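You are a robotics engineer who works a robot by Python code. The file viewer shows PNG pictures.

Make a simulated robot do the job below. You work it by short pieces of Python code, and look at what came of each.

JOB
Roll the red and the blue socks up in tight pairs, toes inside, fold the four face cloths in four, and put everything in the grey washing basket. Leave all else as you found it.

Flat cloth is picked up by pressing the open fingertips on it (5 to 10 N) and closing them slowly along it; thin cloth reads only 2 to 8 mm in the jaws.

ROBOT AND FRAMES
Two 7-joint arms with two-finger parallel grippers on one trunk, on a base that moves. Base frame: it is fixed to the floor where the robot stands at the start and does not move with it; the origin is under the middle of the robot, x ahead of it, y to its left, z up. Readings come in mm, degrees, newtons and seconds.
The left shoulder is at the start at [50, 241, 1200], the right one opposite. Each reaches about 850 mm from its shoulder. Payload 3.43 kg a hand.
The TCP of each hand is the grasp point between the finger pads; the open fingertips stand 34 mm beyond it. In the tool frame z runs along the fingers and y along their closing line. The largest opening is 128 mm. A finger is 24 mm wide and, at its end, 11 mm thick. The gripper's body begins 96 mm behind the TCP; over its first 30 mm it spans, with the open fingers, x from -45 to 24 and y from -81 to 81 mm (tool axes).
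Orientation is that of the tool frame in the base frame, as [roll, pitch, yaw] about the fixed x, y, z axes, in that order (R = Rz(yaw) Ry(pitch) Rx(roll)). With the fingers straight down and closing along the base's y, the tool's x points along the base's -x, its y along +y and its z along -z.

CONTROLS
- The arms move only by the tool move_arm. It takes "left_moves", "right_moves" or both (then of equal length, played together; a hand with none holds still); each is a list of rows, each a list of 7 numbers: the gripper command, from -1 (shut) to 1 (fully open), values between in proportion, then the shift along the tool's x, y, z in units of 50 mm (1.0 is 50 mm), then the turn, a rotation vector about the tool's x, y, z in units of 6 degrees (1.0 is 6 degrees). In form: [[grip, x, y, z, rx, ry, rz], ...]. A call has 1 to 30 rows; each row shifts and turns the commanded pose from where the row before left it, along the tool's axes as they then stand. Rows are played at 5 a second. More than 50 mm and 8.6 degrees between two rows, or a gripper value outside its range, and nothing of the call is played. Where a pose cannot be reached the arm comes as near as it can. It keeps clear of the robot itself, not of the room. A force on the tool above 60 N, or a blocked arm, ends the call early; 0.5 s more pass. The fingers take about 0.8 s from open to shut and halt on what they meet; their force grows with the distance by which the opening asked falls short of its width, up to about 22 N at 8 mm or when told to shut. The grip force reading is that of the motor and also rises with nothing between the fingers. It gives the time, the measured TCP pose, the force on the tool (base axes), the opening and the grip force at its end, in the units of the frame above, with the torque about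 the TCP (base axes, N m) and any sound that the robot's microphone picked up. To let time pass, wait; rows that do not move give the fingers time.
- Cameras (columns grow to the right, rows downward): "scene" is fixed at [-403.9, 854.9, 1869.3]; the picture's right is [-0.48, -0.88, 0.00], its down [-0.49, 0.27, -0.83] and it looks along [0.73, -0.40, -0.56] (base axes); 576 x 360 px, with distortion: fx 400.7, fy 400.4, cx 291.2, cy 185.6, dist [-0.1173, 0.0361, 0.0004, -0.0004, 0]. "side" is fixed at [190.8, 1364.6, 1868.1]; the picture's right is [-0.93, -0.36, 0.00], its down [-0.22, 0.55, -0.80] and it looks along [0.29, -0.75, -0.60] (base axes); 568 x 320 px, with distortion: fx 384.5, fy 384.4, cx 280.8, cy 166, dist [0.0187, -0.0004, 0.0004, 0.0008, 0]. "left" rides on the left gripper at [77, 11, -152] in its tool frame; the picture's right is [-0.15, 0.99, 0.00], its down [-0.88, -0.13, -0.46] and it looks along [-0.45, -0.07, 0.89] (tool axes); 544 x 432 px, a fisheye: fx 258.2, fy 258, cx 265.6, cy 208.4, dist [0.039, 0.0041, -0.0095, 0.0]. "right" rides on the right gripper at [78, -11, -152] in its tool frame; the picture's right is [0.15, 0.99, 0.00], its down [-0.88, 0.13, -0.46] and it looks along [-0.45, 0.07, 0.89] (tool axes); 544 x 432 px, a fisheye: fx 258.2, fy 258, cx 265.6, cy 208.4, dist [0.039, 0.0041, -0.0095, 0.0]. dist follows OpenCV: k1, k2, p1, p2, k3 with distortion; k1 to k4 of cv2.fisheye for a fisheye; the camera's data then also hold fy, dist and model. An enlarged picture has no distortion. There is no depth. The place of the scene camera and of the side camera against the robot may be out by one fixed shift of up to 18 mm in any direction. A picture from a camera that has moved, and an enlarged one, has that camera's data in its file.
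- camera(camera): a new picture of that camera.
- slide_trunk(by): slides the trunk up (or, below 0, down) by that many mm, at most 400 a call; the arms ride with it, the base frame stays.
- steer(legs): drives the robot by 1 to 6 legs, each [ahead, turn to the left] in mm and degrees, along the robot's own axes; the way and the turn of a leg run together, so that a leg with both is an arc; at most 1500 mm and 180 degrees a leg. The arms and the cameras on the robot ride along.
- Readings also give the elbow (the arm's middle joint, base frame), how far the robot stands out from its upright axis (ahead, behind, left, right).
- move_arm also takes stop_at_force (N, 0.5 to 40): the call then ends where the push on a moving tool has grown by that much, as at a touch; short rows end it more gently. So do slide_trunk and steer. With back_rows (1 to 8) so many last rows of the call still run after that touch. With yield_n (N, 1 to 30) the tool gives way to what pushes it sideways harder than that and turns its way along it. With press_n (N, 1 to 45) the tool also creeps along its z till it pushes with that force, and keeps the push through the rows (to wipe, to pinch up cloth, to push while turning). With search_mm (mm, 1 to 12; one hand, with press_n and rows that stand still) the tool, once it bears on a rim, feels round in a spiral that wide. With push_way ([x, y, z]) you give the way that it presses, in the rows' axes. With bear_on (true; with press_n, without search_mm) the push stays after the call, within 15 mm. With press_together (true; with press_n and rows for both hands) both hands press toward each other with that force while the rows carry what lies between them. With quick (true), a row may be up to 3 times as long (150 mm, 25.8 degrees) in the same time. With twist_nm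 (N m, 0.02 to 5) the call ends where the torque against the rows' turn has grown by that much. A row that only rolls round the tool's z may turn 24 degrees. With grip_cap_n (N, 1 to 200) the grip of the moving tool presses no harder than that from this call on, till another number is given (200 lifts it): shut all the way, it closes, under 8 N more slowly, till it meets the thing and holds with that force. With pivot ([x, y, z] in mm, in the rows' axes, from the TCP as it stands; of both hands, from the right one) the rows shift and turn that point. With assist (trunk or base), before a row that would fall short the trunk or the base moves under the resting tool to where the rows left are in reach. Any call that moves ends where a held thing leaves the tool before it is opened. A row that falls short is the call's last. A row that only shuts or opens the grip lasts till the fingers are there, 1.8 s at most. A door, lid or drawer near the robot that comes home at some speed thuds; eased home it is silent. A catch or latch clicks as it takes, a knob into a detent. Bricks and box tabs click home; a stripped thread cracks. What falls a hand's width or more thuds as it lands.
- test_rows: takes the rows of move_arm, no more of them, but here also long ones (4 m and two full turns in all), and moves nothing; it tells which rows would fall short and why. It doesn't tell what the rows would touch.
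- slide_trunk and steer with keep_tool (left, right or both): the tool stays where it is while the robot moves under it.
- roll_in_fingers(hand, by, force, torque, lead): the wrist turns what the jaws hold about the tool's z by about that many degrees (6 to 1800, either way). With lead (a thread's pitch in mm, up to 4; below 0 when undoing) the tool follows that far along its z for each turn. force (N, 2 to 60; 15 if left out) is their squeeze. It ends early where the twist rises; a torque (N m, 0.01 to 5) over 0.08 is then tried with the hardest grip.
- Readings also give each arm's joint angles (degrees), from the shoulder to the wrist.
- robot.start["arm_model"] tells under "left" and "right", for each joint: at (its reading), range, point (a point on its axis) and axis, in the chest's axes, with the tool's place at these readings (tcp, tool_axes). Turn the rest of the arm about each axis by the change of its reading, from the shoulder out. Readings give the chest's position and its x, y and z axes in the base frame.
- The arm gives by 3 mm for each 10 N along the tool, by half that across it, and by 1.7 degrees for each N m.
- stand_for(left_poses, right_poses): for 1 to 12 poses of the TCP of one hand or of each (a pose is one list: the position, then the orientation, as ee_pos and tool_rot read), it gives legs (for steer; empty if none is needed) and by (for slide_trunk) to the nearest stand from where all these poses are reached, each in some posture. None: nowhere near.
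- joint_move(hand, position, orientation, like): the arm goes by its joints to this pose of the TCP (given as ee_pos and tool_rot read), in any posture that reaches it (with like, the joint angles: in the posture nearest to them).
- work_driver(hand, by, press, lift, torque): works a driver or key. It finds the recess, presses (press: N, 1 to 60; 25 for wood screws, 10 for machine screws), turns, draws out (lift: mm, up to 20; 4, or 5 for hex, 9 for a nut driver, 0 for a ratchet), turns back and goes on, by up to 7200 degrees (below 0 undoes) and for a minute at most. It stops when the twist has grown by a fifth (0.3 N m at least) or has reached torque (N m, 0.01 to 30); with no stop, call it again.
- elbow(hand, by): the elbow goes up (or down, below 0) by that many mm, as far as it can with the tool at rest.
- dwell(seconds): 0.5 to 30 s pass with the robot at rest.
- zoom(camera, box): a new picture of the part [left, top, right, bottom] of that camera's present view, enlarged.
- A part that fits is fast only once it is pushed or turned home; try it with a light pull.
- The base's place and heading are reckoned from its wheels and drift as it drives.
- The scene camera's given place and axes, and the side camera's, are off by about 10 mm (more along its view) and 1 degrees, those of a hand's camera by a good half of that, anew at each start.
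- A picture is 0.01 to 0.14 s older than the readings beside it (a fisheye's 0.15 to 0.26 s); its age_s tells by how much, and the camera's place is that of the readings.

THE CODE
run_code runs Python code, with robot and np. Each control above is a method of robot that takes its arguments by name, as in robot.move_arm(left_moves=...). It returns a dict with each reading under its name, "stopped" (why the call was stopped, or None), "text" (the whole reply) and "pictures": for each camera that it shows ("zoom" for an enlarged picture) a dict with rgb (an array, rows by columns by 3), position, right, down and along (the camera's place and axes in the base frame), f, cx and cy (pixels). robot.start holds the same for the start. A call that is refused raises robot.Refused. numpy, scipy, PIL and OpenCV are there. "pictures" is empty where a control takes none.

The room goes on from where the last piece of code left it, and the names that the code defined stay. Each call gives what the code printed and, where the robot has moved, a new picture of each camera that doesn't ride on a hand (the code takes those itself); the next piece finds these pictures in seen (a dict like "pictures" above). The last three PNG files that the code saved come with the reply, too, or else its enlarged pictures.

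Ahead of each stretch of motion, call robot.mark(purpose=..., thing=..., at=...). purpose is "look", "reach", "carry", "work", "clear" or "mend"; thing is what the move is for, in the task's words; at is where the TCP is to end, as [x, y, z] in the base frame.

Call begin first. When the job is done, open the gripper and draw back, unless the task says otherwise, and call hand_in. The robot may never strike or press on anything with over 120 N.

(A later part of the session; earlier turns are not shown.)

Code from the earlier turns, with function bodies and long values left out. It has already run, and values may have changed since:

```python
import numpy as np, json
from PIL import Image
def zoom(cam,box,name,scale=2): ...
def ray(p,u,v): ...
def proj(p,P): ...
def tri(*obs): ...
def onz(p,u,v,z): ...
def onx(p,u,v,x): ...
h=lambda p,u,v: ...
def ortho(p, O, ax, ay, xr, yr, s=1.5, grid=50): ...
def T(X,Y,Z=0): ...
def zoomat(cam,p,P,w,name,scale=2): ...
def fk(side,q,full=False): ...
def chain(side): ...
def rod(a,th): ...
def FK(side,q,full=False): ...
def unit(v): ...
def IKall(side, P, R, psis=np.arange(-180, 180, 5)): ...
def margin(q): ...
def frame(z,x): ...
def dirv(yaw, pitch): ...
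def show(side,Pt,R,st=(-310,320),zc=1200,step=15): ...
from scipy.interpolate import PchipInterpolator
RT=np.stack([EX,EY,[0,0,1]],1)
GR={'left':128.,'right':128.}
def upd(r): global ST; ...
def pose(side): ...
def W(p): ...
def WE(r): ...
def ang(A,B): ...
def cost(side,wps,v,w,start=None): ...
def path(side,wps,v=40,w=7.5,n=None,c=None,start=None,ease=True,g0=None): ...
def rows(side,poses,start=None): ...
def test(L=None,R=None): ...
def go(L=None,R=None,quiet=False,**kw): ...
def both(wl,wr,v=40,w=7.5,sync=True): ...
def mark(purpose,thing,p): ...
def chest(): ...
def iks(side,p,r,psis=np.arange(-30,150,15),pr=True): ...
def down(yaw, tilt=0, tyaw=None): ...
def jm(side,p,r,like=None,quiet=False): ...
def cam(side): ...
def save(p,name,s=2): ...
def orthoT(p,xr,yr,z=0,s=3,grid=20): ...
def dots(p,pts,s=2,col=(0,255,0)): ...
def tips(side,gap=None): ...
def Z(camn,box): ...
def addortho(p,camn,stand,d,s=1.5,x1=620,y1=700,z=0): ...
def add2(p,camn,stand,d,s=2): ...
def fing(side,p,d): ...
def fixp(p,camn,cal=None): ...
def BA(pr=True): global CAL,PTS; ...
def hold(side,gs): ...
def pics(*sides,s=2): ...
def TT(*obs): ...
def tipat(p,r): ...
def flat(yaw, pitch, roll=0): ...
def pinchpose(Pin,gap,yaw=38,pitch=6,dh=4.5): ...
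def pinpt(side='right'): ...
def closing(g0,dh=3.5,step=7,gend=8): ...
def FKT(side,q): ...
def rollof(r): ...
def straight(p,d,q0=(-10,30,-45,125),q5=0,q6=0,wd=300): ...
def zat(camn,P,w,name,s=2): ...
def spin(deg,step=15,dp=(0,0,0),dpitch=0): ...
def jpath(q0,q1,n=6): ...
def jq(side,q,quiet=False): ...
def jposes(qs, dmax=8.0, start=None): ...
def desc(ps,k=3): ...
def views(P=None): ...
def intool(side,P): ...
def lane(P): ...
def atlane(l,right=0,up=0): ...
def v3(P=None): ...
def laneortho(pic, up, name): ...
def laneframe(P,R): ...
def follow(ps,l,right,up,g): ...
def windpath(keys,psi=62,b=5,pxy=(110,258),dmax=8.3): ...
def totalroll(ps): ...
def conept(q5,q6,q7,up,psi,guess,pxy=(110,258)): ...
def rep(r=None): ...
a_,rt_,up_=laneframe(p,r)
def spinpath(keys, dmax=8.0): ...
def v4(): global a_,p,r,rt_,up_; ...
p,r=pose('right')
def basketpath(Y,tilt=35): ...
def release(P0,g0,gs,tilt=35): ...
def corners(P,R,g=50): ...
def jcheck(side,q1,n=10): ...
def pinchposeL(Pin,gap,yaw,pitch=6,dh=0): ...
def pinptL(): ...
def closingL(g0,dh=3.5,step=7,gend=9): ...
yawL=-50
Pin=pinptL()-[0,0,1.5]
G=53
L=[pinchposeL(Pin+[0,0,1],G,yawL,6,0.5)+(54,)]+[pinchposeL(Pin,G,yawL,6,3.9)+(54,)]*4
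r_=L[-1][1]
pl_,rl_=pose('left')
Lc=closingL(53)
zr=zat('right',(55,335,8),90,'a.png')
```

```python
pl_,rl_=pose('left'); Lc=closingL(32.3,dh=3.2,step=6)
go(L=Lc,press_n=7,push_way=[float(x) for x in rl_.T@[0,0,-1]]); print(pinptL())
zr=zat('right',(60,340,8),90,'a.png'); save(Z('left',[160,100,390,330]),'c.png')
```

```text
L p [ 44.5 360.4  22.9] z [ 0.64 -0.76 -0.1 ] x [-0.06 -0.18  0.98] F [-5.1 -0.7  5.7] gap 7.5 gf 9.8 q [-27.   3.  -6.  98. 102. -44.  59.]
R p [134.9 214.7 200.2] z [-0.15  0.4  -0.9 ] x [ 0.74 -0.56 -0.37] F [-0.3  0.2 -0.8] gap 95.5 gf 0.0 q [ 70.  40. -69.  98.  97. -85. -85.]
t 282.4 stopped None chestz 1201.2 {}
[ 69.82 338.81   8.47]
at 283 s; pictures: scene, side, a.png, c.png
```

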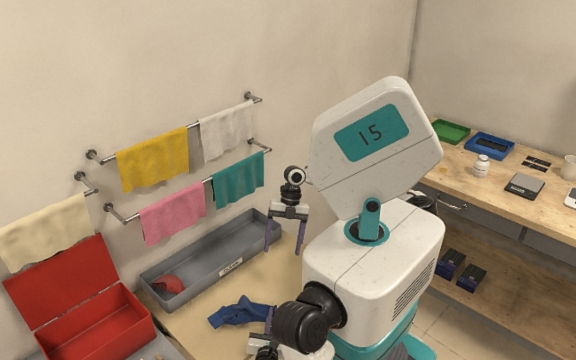

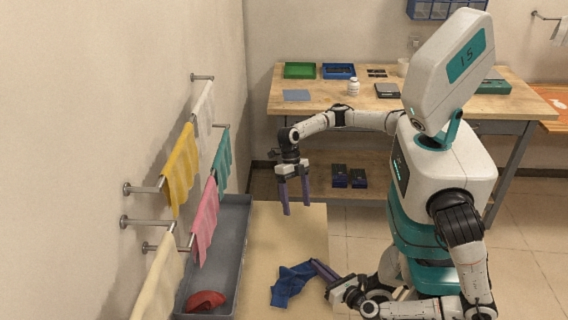

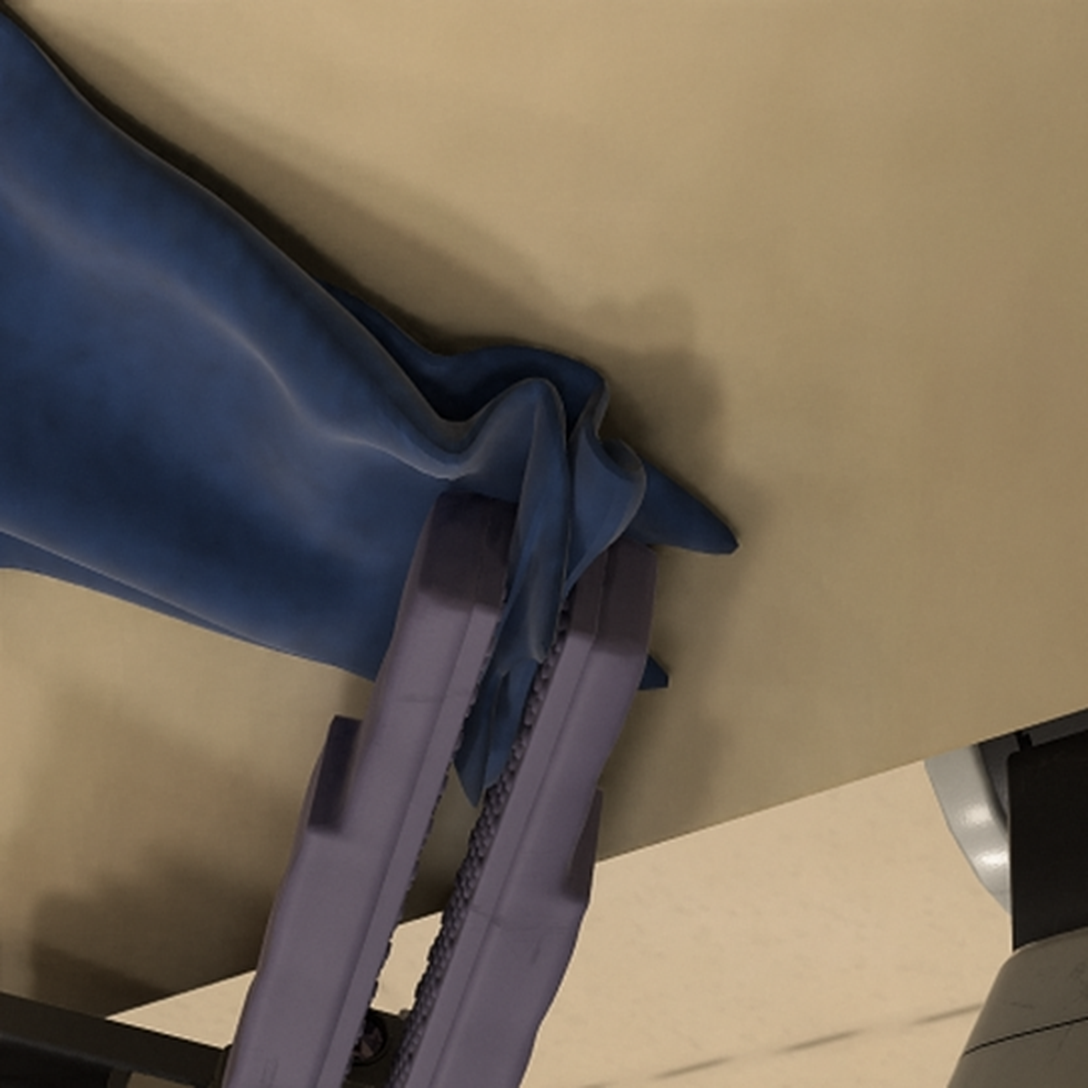

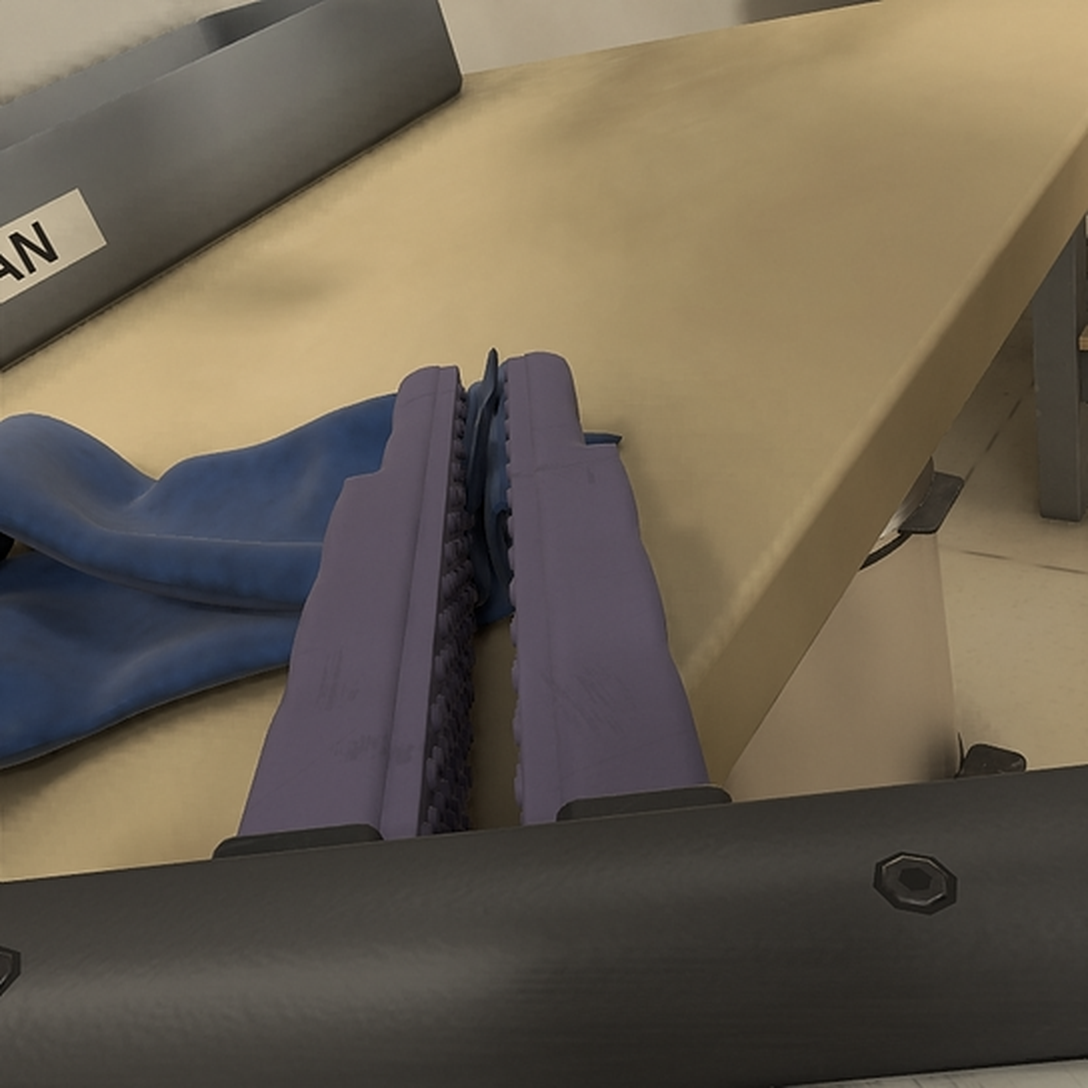

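```python
pl_,rl_=pose('left')
L=[(pl_+[0,0,3],rl_,4),(pl_+[0,0,8],rl_,4),(pl_+[1,1,15],rl_,0),(pl_+[3,3,26],rl_,0)]
L+=path('left',[((100,400,160),flat(-47,1,-8),0),((112,378,325),flat(-46,-5,-5),0)],start=L[-1][:2],g0=0,v=30)
Rr=path('right',[((165,195,285),down(128,35,105),96)],n=len(L))
t=test(L=L,R=Rr)
def v5():
    global p,r,a_,rt_,up_
    p,r=pose('left'); a_,rt_,up_=laneframe(p,r); print('roll',rollof(r))
    zs=zat('side',p-[0,0,50],110,'x.png')
    zat('right',p+a_*34-[0,0,30],220,'a.png'); zat('scene',p-[0,0,50],120,'b.png')
    Image.fromarray(ortho(zs,W(p+a_*34),RT@up_,-RT@a_,(-190,70),(-80,130),s=4,grid=10)).save('c.png')
if 'every' in t:
    mark('carry','pair of blue socks',L[-1][0]); go(L=L,R=Rr); v5()
```

```text
test 15 rows: every row is in reach
L p [113.1 376.4 323.5] z [ 0.69 -0.71  0.08] x [-0.12 -0.    0.99] F [-5.9  2.6  2.2] gap 7.5 gf 8.8 q [-10.   7.  -6. 138.  60. -45. 136.]
R p [165.8 195.4 285.2] z [-0.15  0.55 -0.82] x [ 0.57 -0.63 -0.53] F [0.8 0.2 0.2] gap 95.5 gf 0.0 q [ 75.  42. -62.  90. 109. -89. -80.]
t 287.0 stopped None chestz 1200.7 {}
roll -5.090331589763661
at 288 s; pictures: scene, side, a.png, b.png, c.png
```

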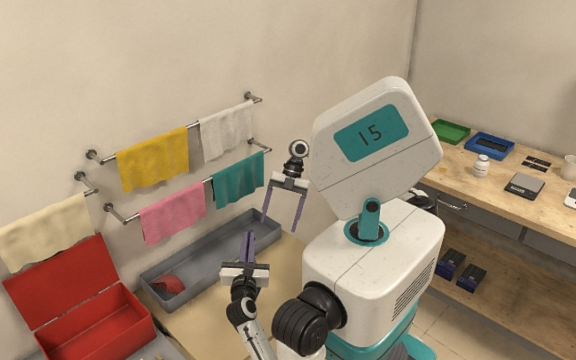

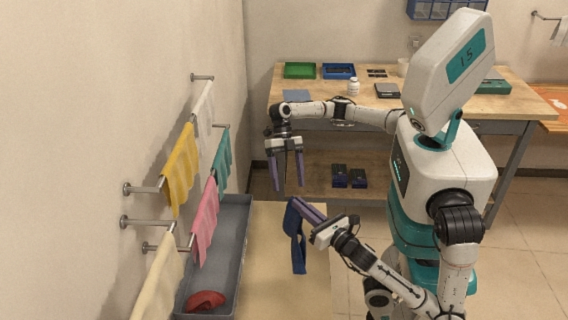

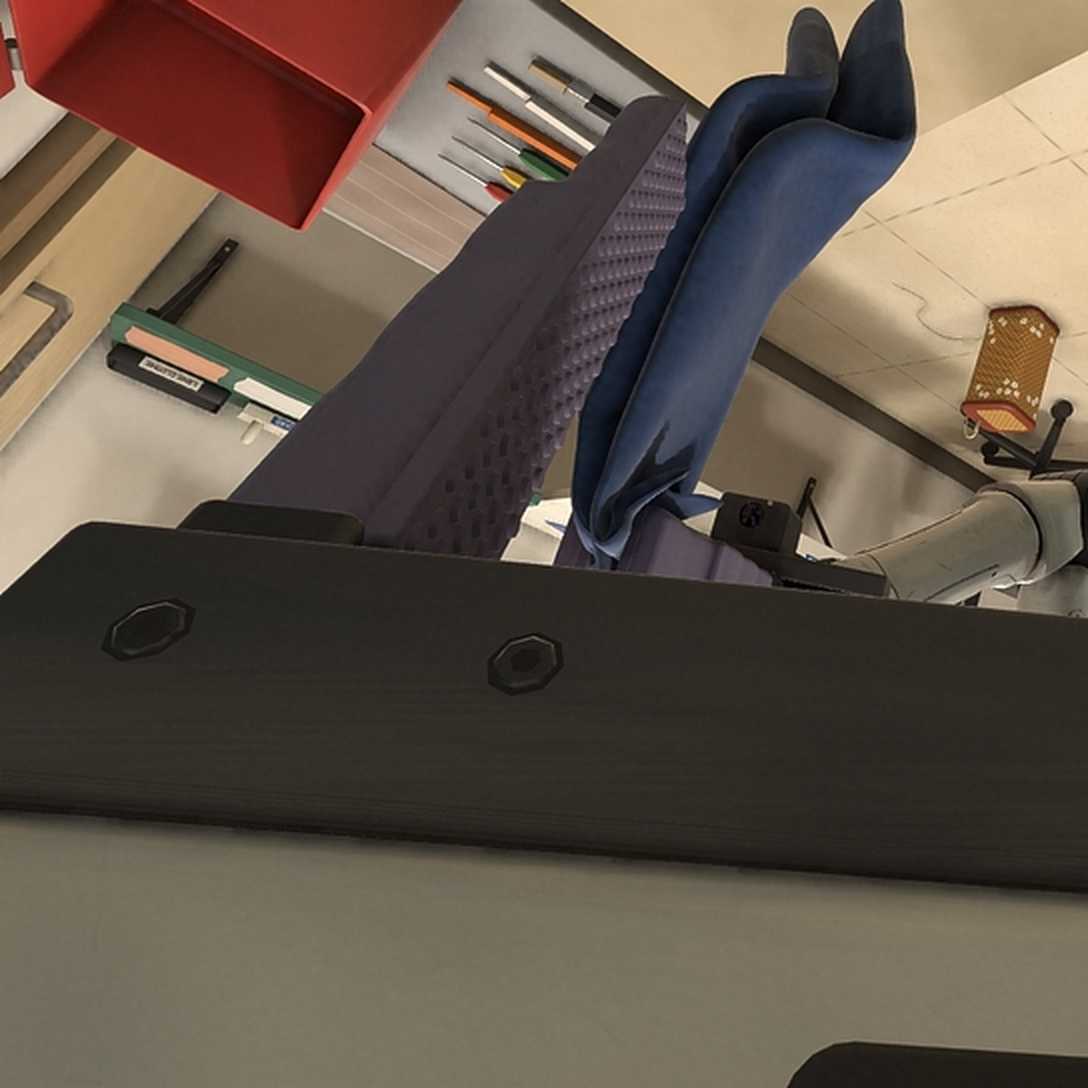

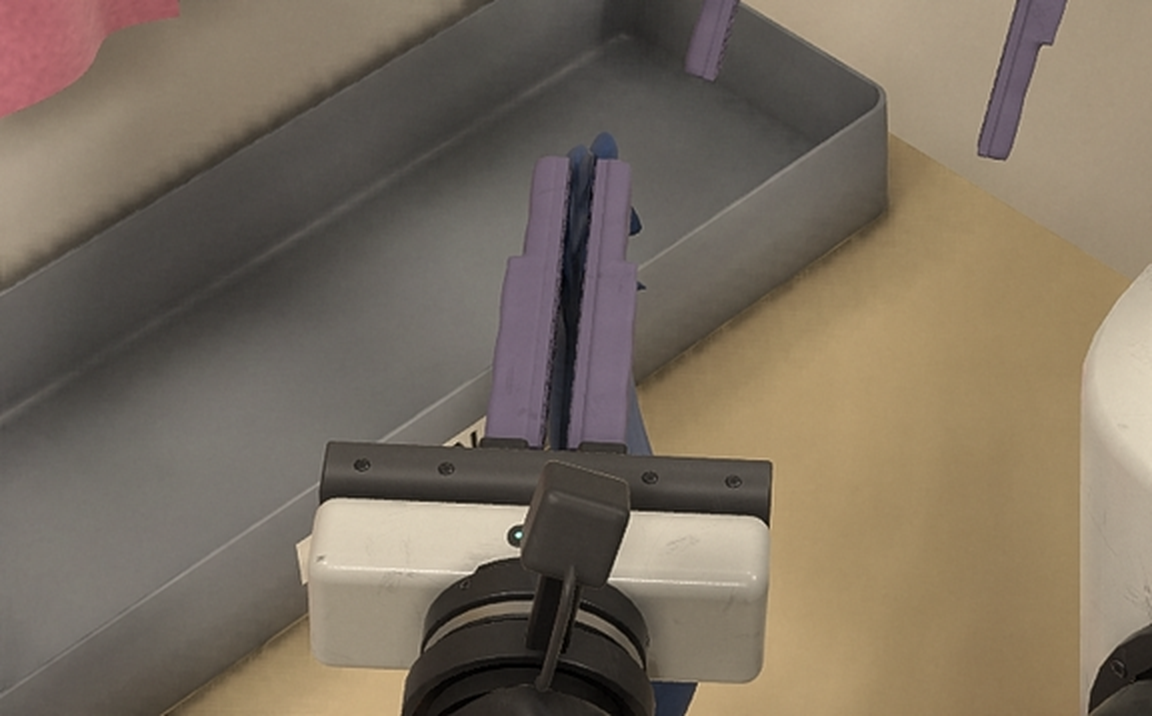

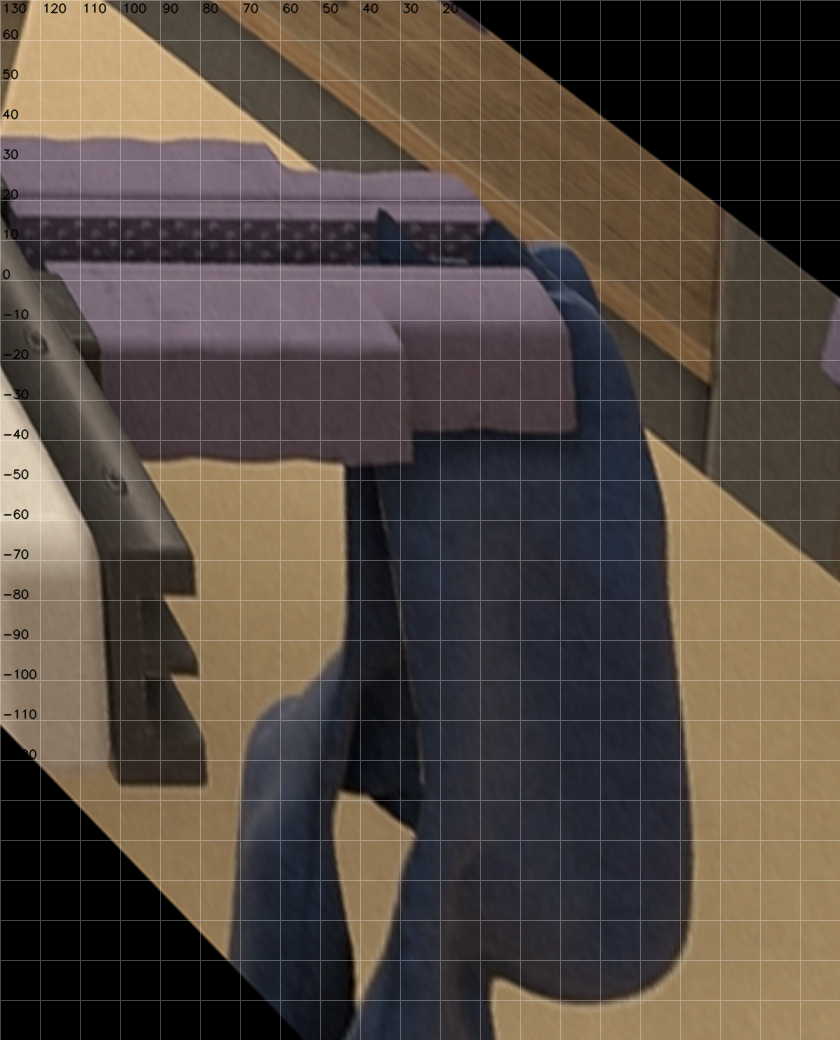

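```python
zat('side',p-[0,0,130],150,'a.png'); zat('right',p-[0,0,150],150,'b.png')
```

```text
at 289 s; pictures: a.png, b.png
```

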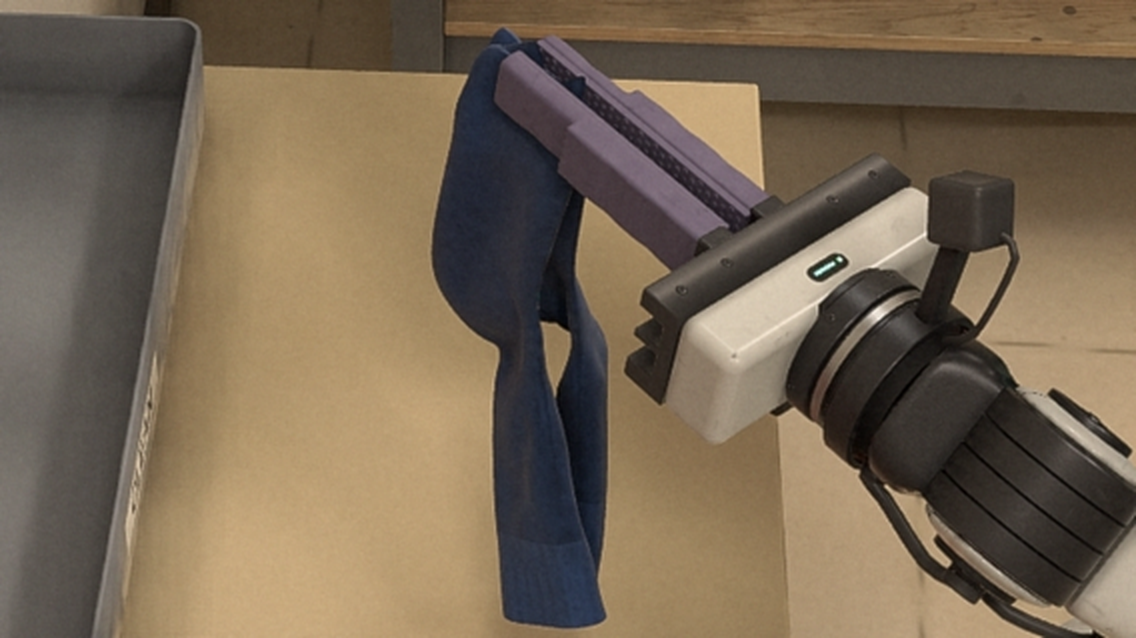

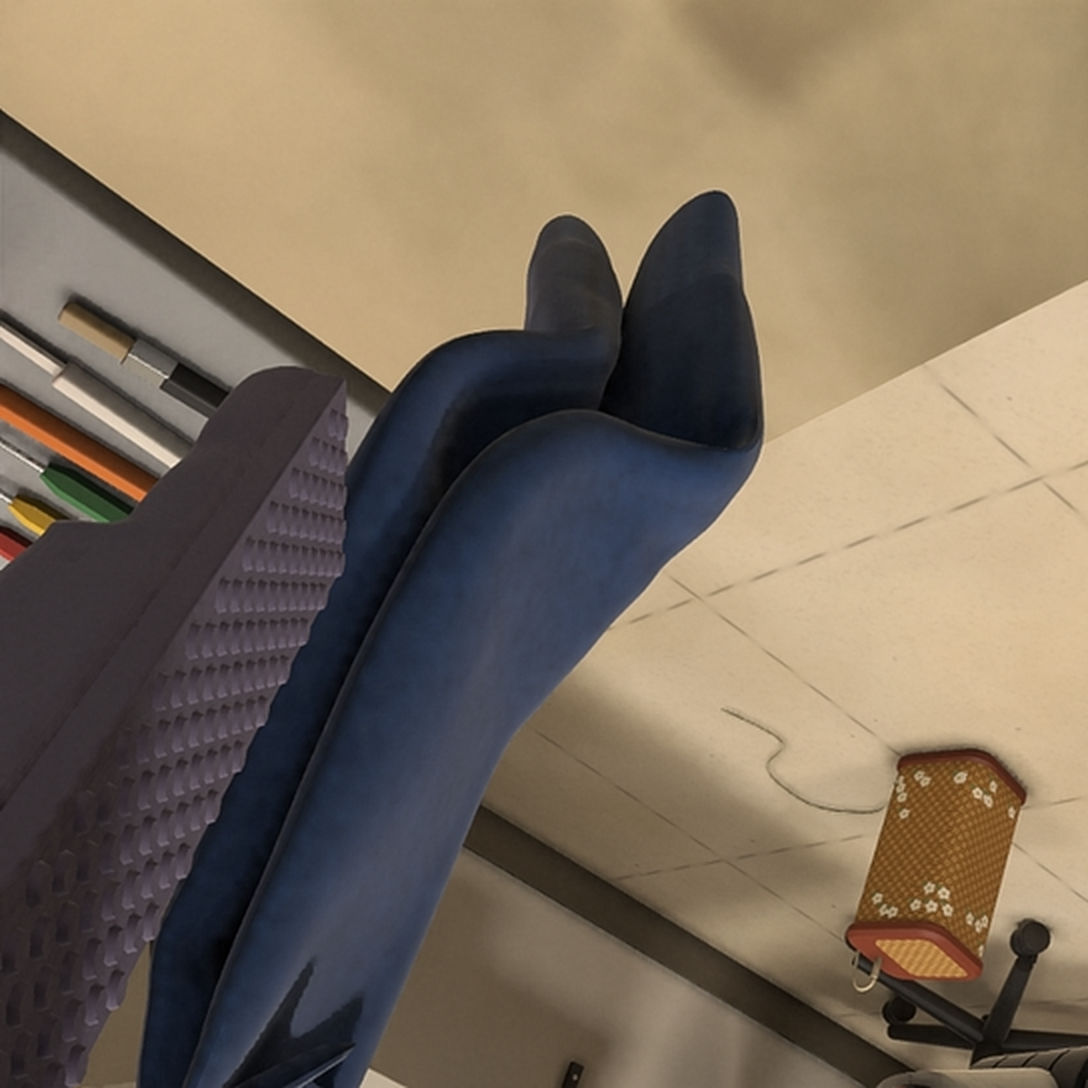

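```python
def spinL(keys,dmax=8.0):
    # keys: (position, yaw, up, degrees wound on)
    p,r=pose('left'); z=r[:,2]; k0=np.r_[p,np.degrees(np.arctan2(z[1],z[0])),np.degrees(np.arcsin(z[2])),rollof(r)]
    K=np.array([k0]+[np.r_[k[0],k[1],k[2],k0[5]-k[3]] for k in keys])
    s=np.r_[0,np.cumsum(np.linalg.norm(np.diff(K[:,3:],axis=0),axis=1)+1e-3)]; I=PchipInterpolator(s,K); out=[]
    for u in np.linspace(0,s[-1],2500)[1:]:
        k=I(u); R=flat(k[3],-k[4],k[5])
        if ang(r,R)>=dmax or np.linalg.norm(k[:3]-p)>35: out.append((k[:3],R,GR['left'])); p,r=k[:3],R
    if ang(r,R)>1: out.append((k[:3],R,GR['left']))
    return out
keys=[((118,372,322),-50,7,90),((118,372,320),-51,7,170),((114,374,318),-54,7,320),((112,375,312),-56,6,420),((112,375,295),-54,3,535)]
test(L=spinL(keys,dmax=19))
L=spinL(keys[:2]); t=test(L=L)
```

```text
test 28 rows: every row is in reach
test 21 rows: every row is in reach
at 289 s; pictures: scene, side
```

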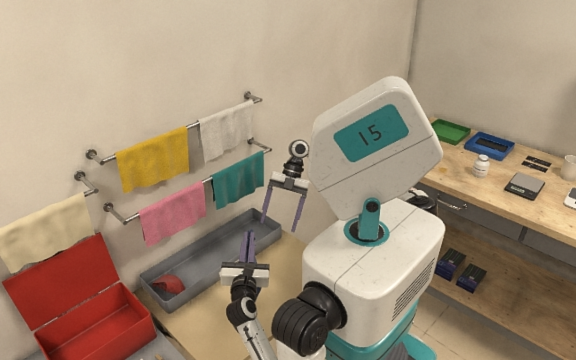

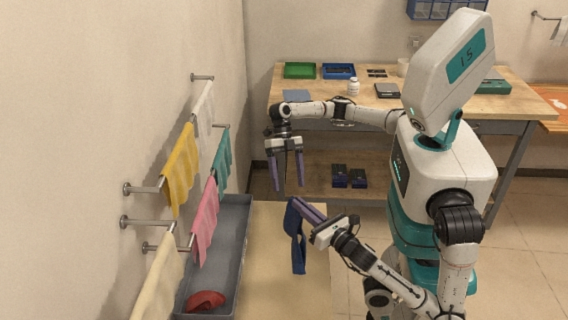

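```python
Rr=path('right',[((168,200,345),down(128,35,105),96)],n=8); Rr+=[Rr[-1]]*(len(L)-8)
t=test(L=L,R=Rr)
if 'every' in t:
    mark('work','roll the blue socks up',L[-1][0]); go(L=L,R=Rr); v5()
```

```text
test 21 rows: every row is in reach
L p [118.5 372.2 319.7] z [ 0.62 -0.77  0.12] x [-0.   -0.16 -0.99] F [-6.   1.4  2.8] gap 6.1 gf 6.4 q [  8.  48. -34. 133.  27.  -6.  24.]
R p [167.4 199.7 345.1] z [-0.15  0.55 -0.82] x [ 0.57 -0.63 -0.53] F [ 0.1 -0.6 -1.5] gap 95.5 gf 0.1 q [ 82.  40. -61.  87. 112. -94. -76.]
t 293.5 stopped None chestz 1200.7 {}
roll -174.26866373694597
at 294 s; pictures: scene, side, a.png, b.png, c.png
```

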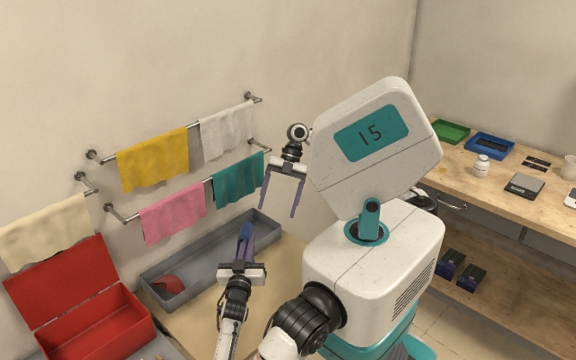

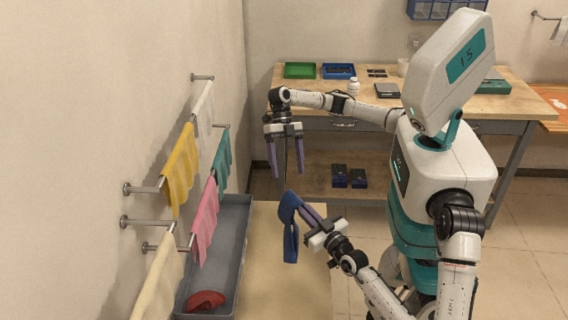

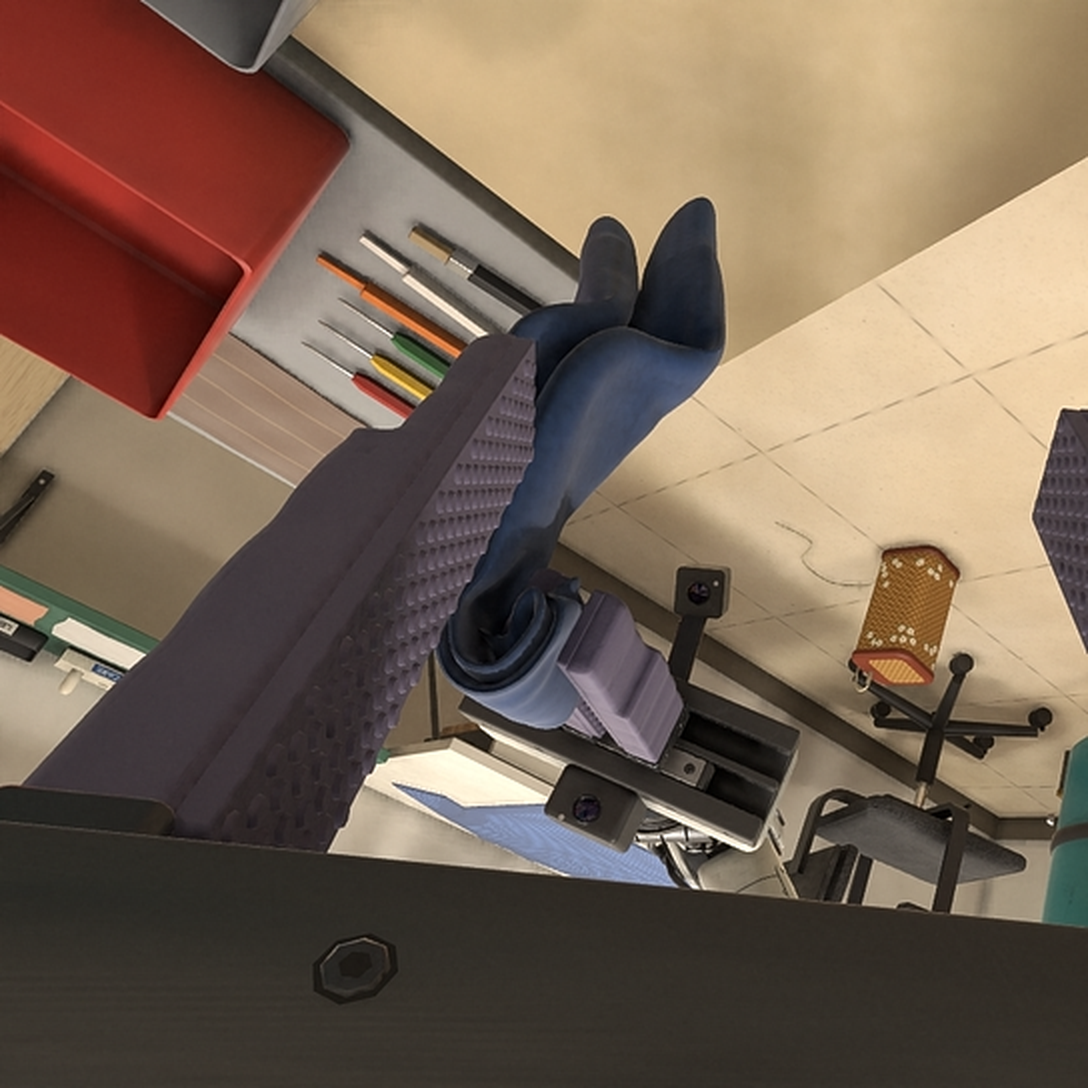

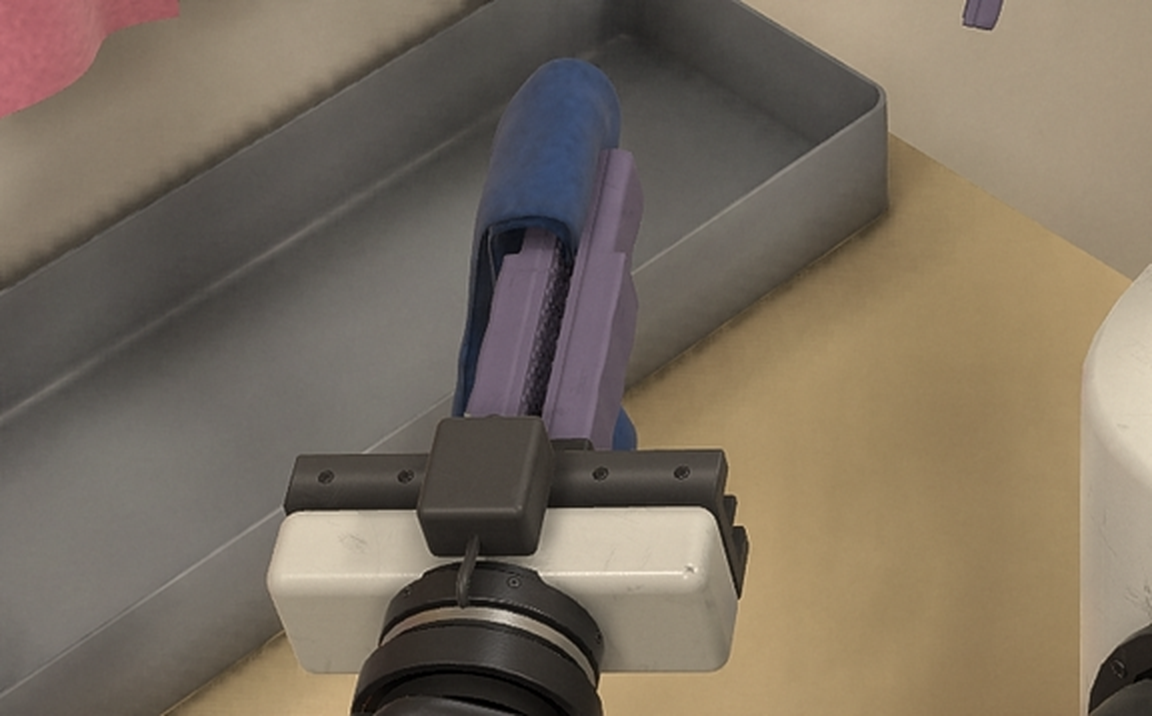

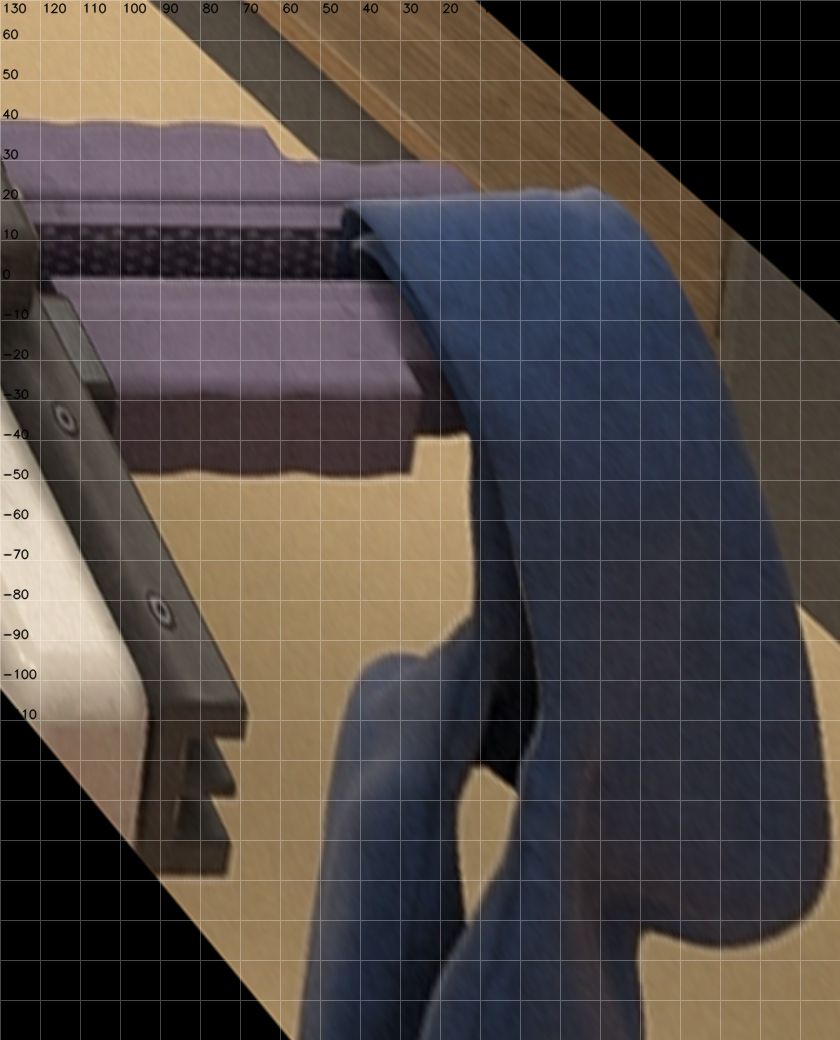

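```python
L=spinL([((118,372,335),-52,21,10),((116,373,340),-53,22,80)])
t=test(L=L)
if 'every' in t:
    mark('work','roll the blue socks up',L[-1][0]); go(L=L); v5(); save(Z('left',[150,60,390,300]),'b.png')
```

```text
test 11 rows: every row is in reach
L p [116.2 372.8 339.1] z [ 0.56 -0.74  0.37] x [ 0.83  0.5  -0.25] F [-6.3  2.   2.1] gap 5.1 gf 22.5 q [  1.  38. -28. 126. -14.  12. -22.]
R p [167.4 199.8 345.1] z [-0.15  0.55 -0.82] x [ 0.57 -0.63 -0.53] F [ 1.2 -1.  -1.4] gap 95.5 gf 0.1 q [ 82.  40. -61.  87. 112. -94. -76.]
t 296.8 stopped None chestz 1200.7 {}
roll 105.75622467251635
at 297 s; pictures: scene, side, a.png, c.png, b.png
```

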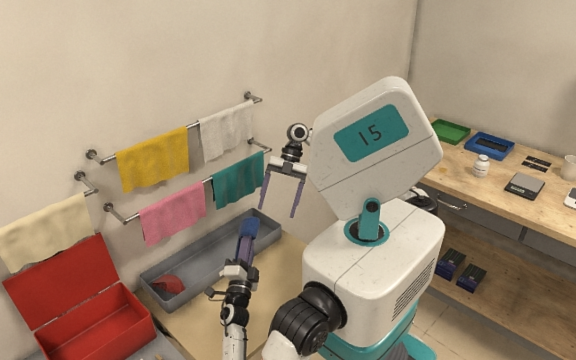

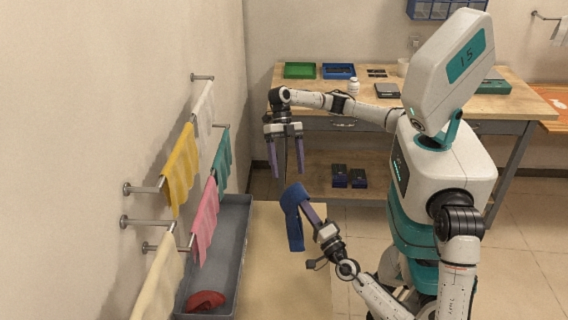

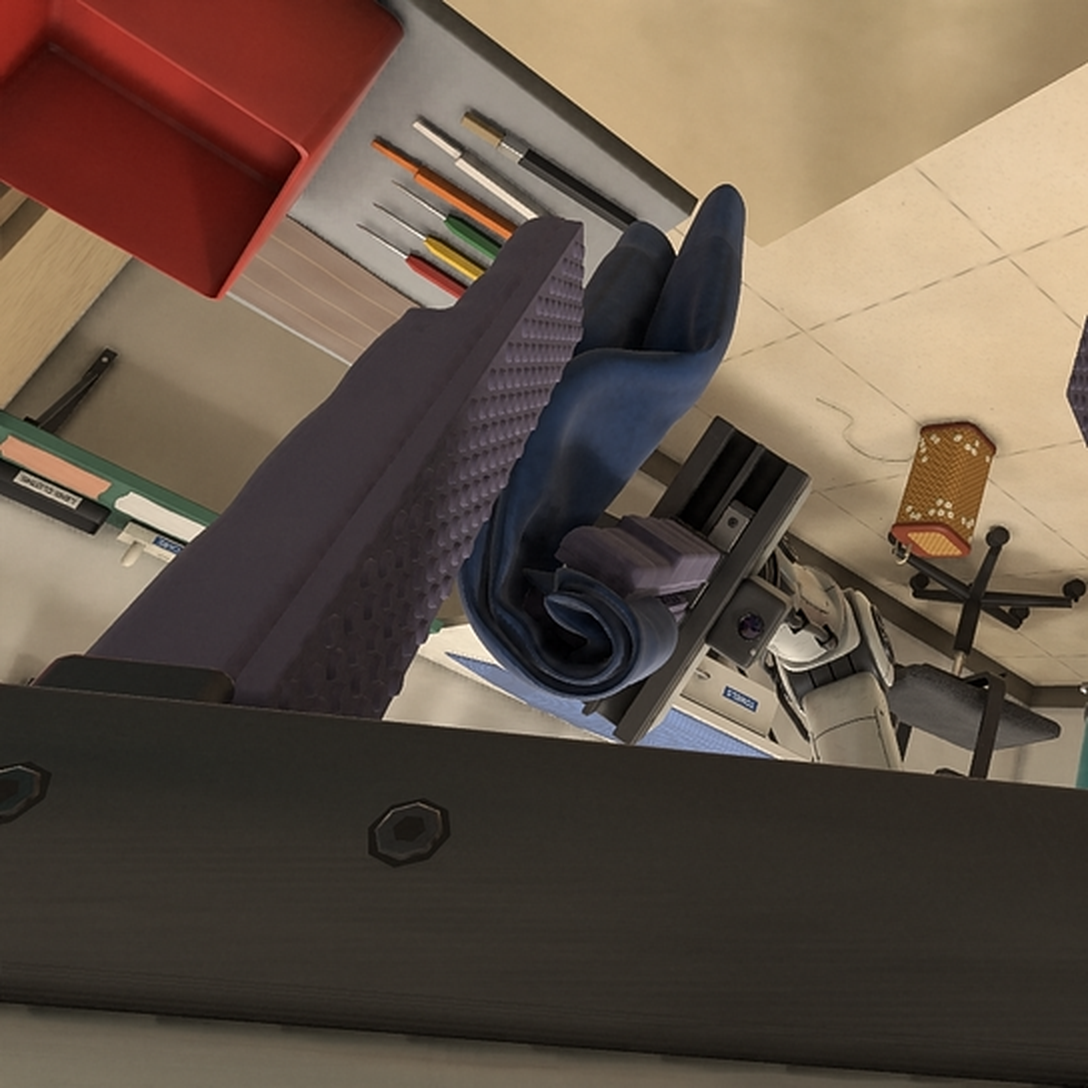

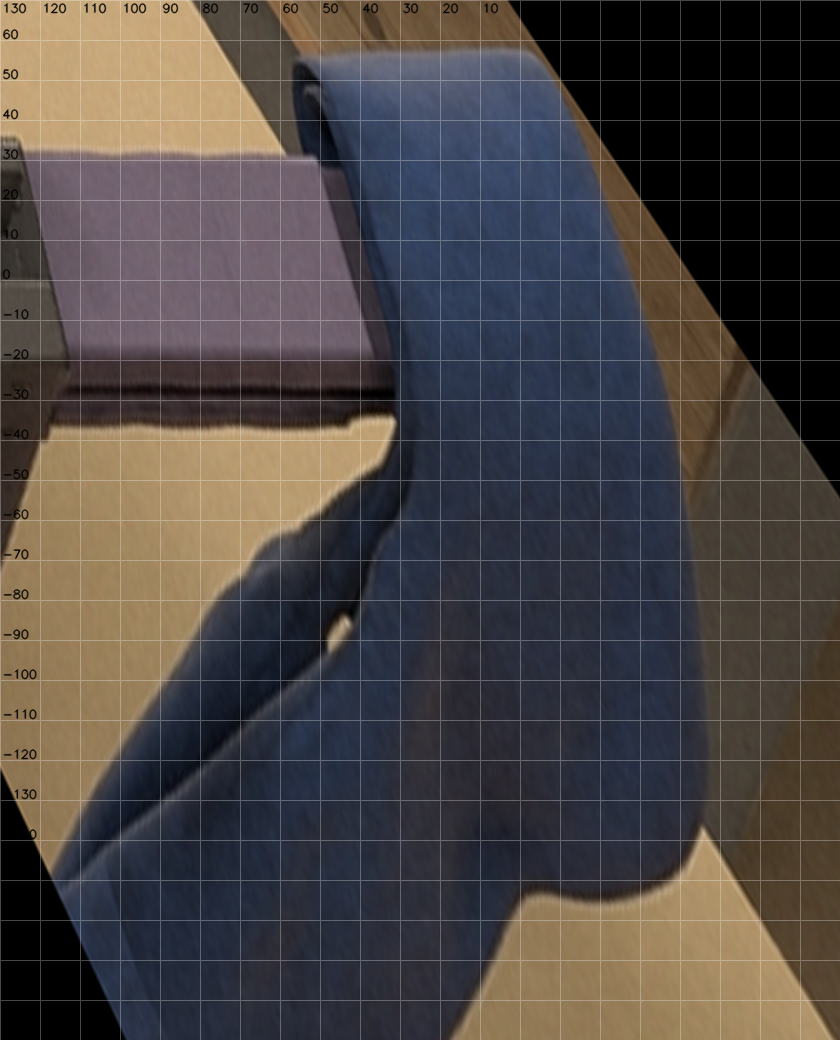

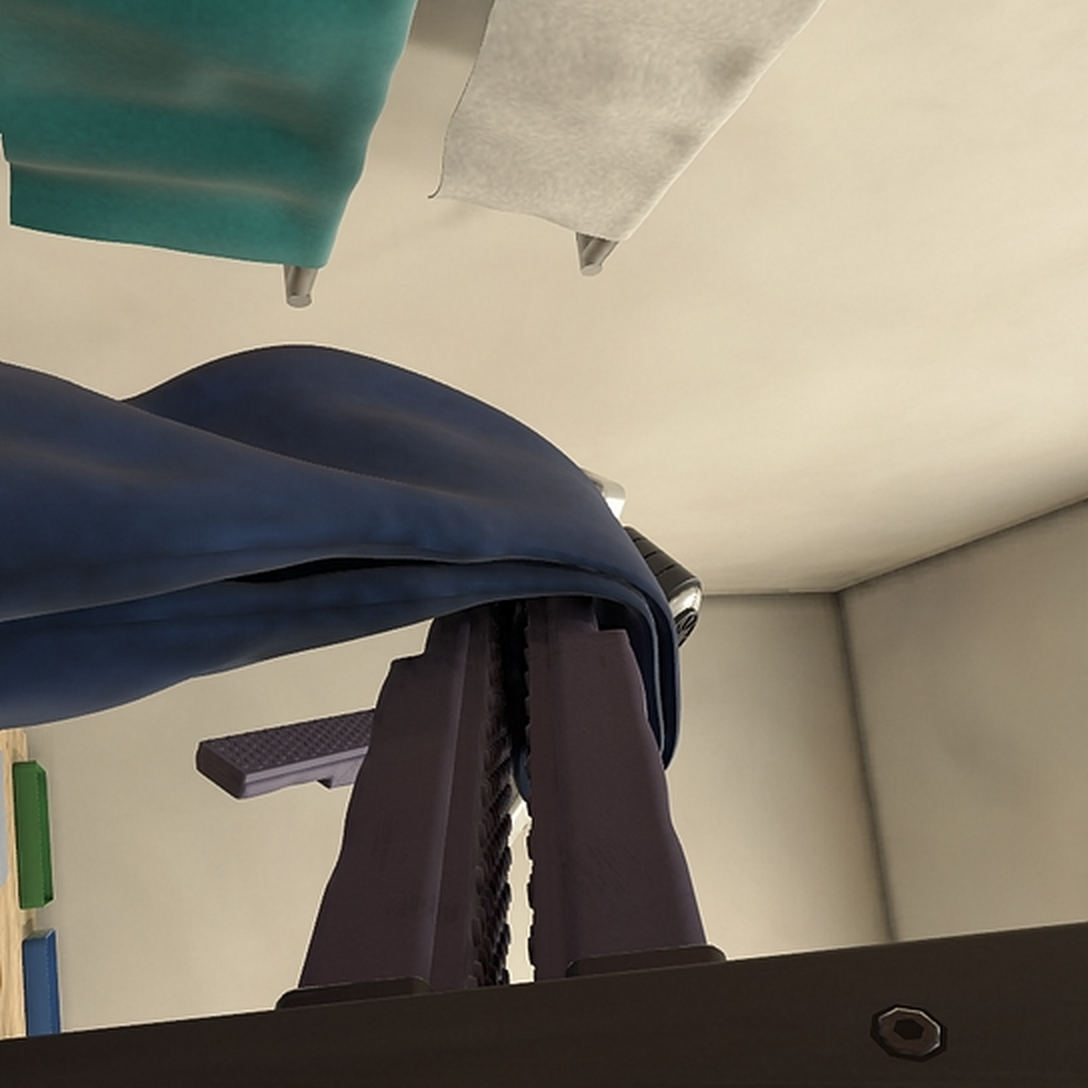

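```python
L=spinL([((115,374,333),-54,16,45),((114,374,322),-54,9,110)])
t=test(L=L)
if 'every' in t:
    mark('work','roll the blue socks up',L[-1][0]); go(L=L); v5(); zat('right',p+a_*45-[0,0,15],120,'a.png'); zat('scene',p+a_*34,70,'b.png')
```

```text
test 14 rows: every row is in reach
L p [114.1 374.2 323. ] z [ 0.58 -0.8   0.15] x [-0.15  0.08  0.99] F [-4.4  2.1  1.5] gap 4.8 gf 21.9 q [ 12.  53. -38. 132. -66.  -1. -71.]
R p [167.4 199.7 345.1] z [-0.15  0.55 -0.82] x [ 0.57 -0.63 -0.53] F [ 1.2 -1.  -1.4] gap 95.5 gf 0.0 q [ 82.  40. -61.  87. 112. -94. -76.]
t 300.3 stopped None chestz 1200.7 {}
roll -4.4225331159480605
at 303 s; pictures: scene, side, c.png, a.png, b.png
```

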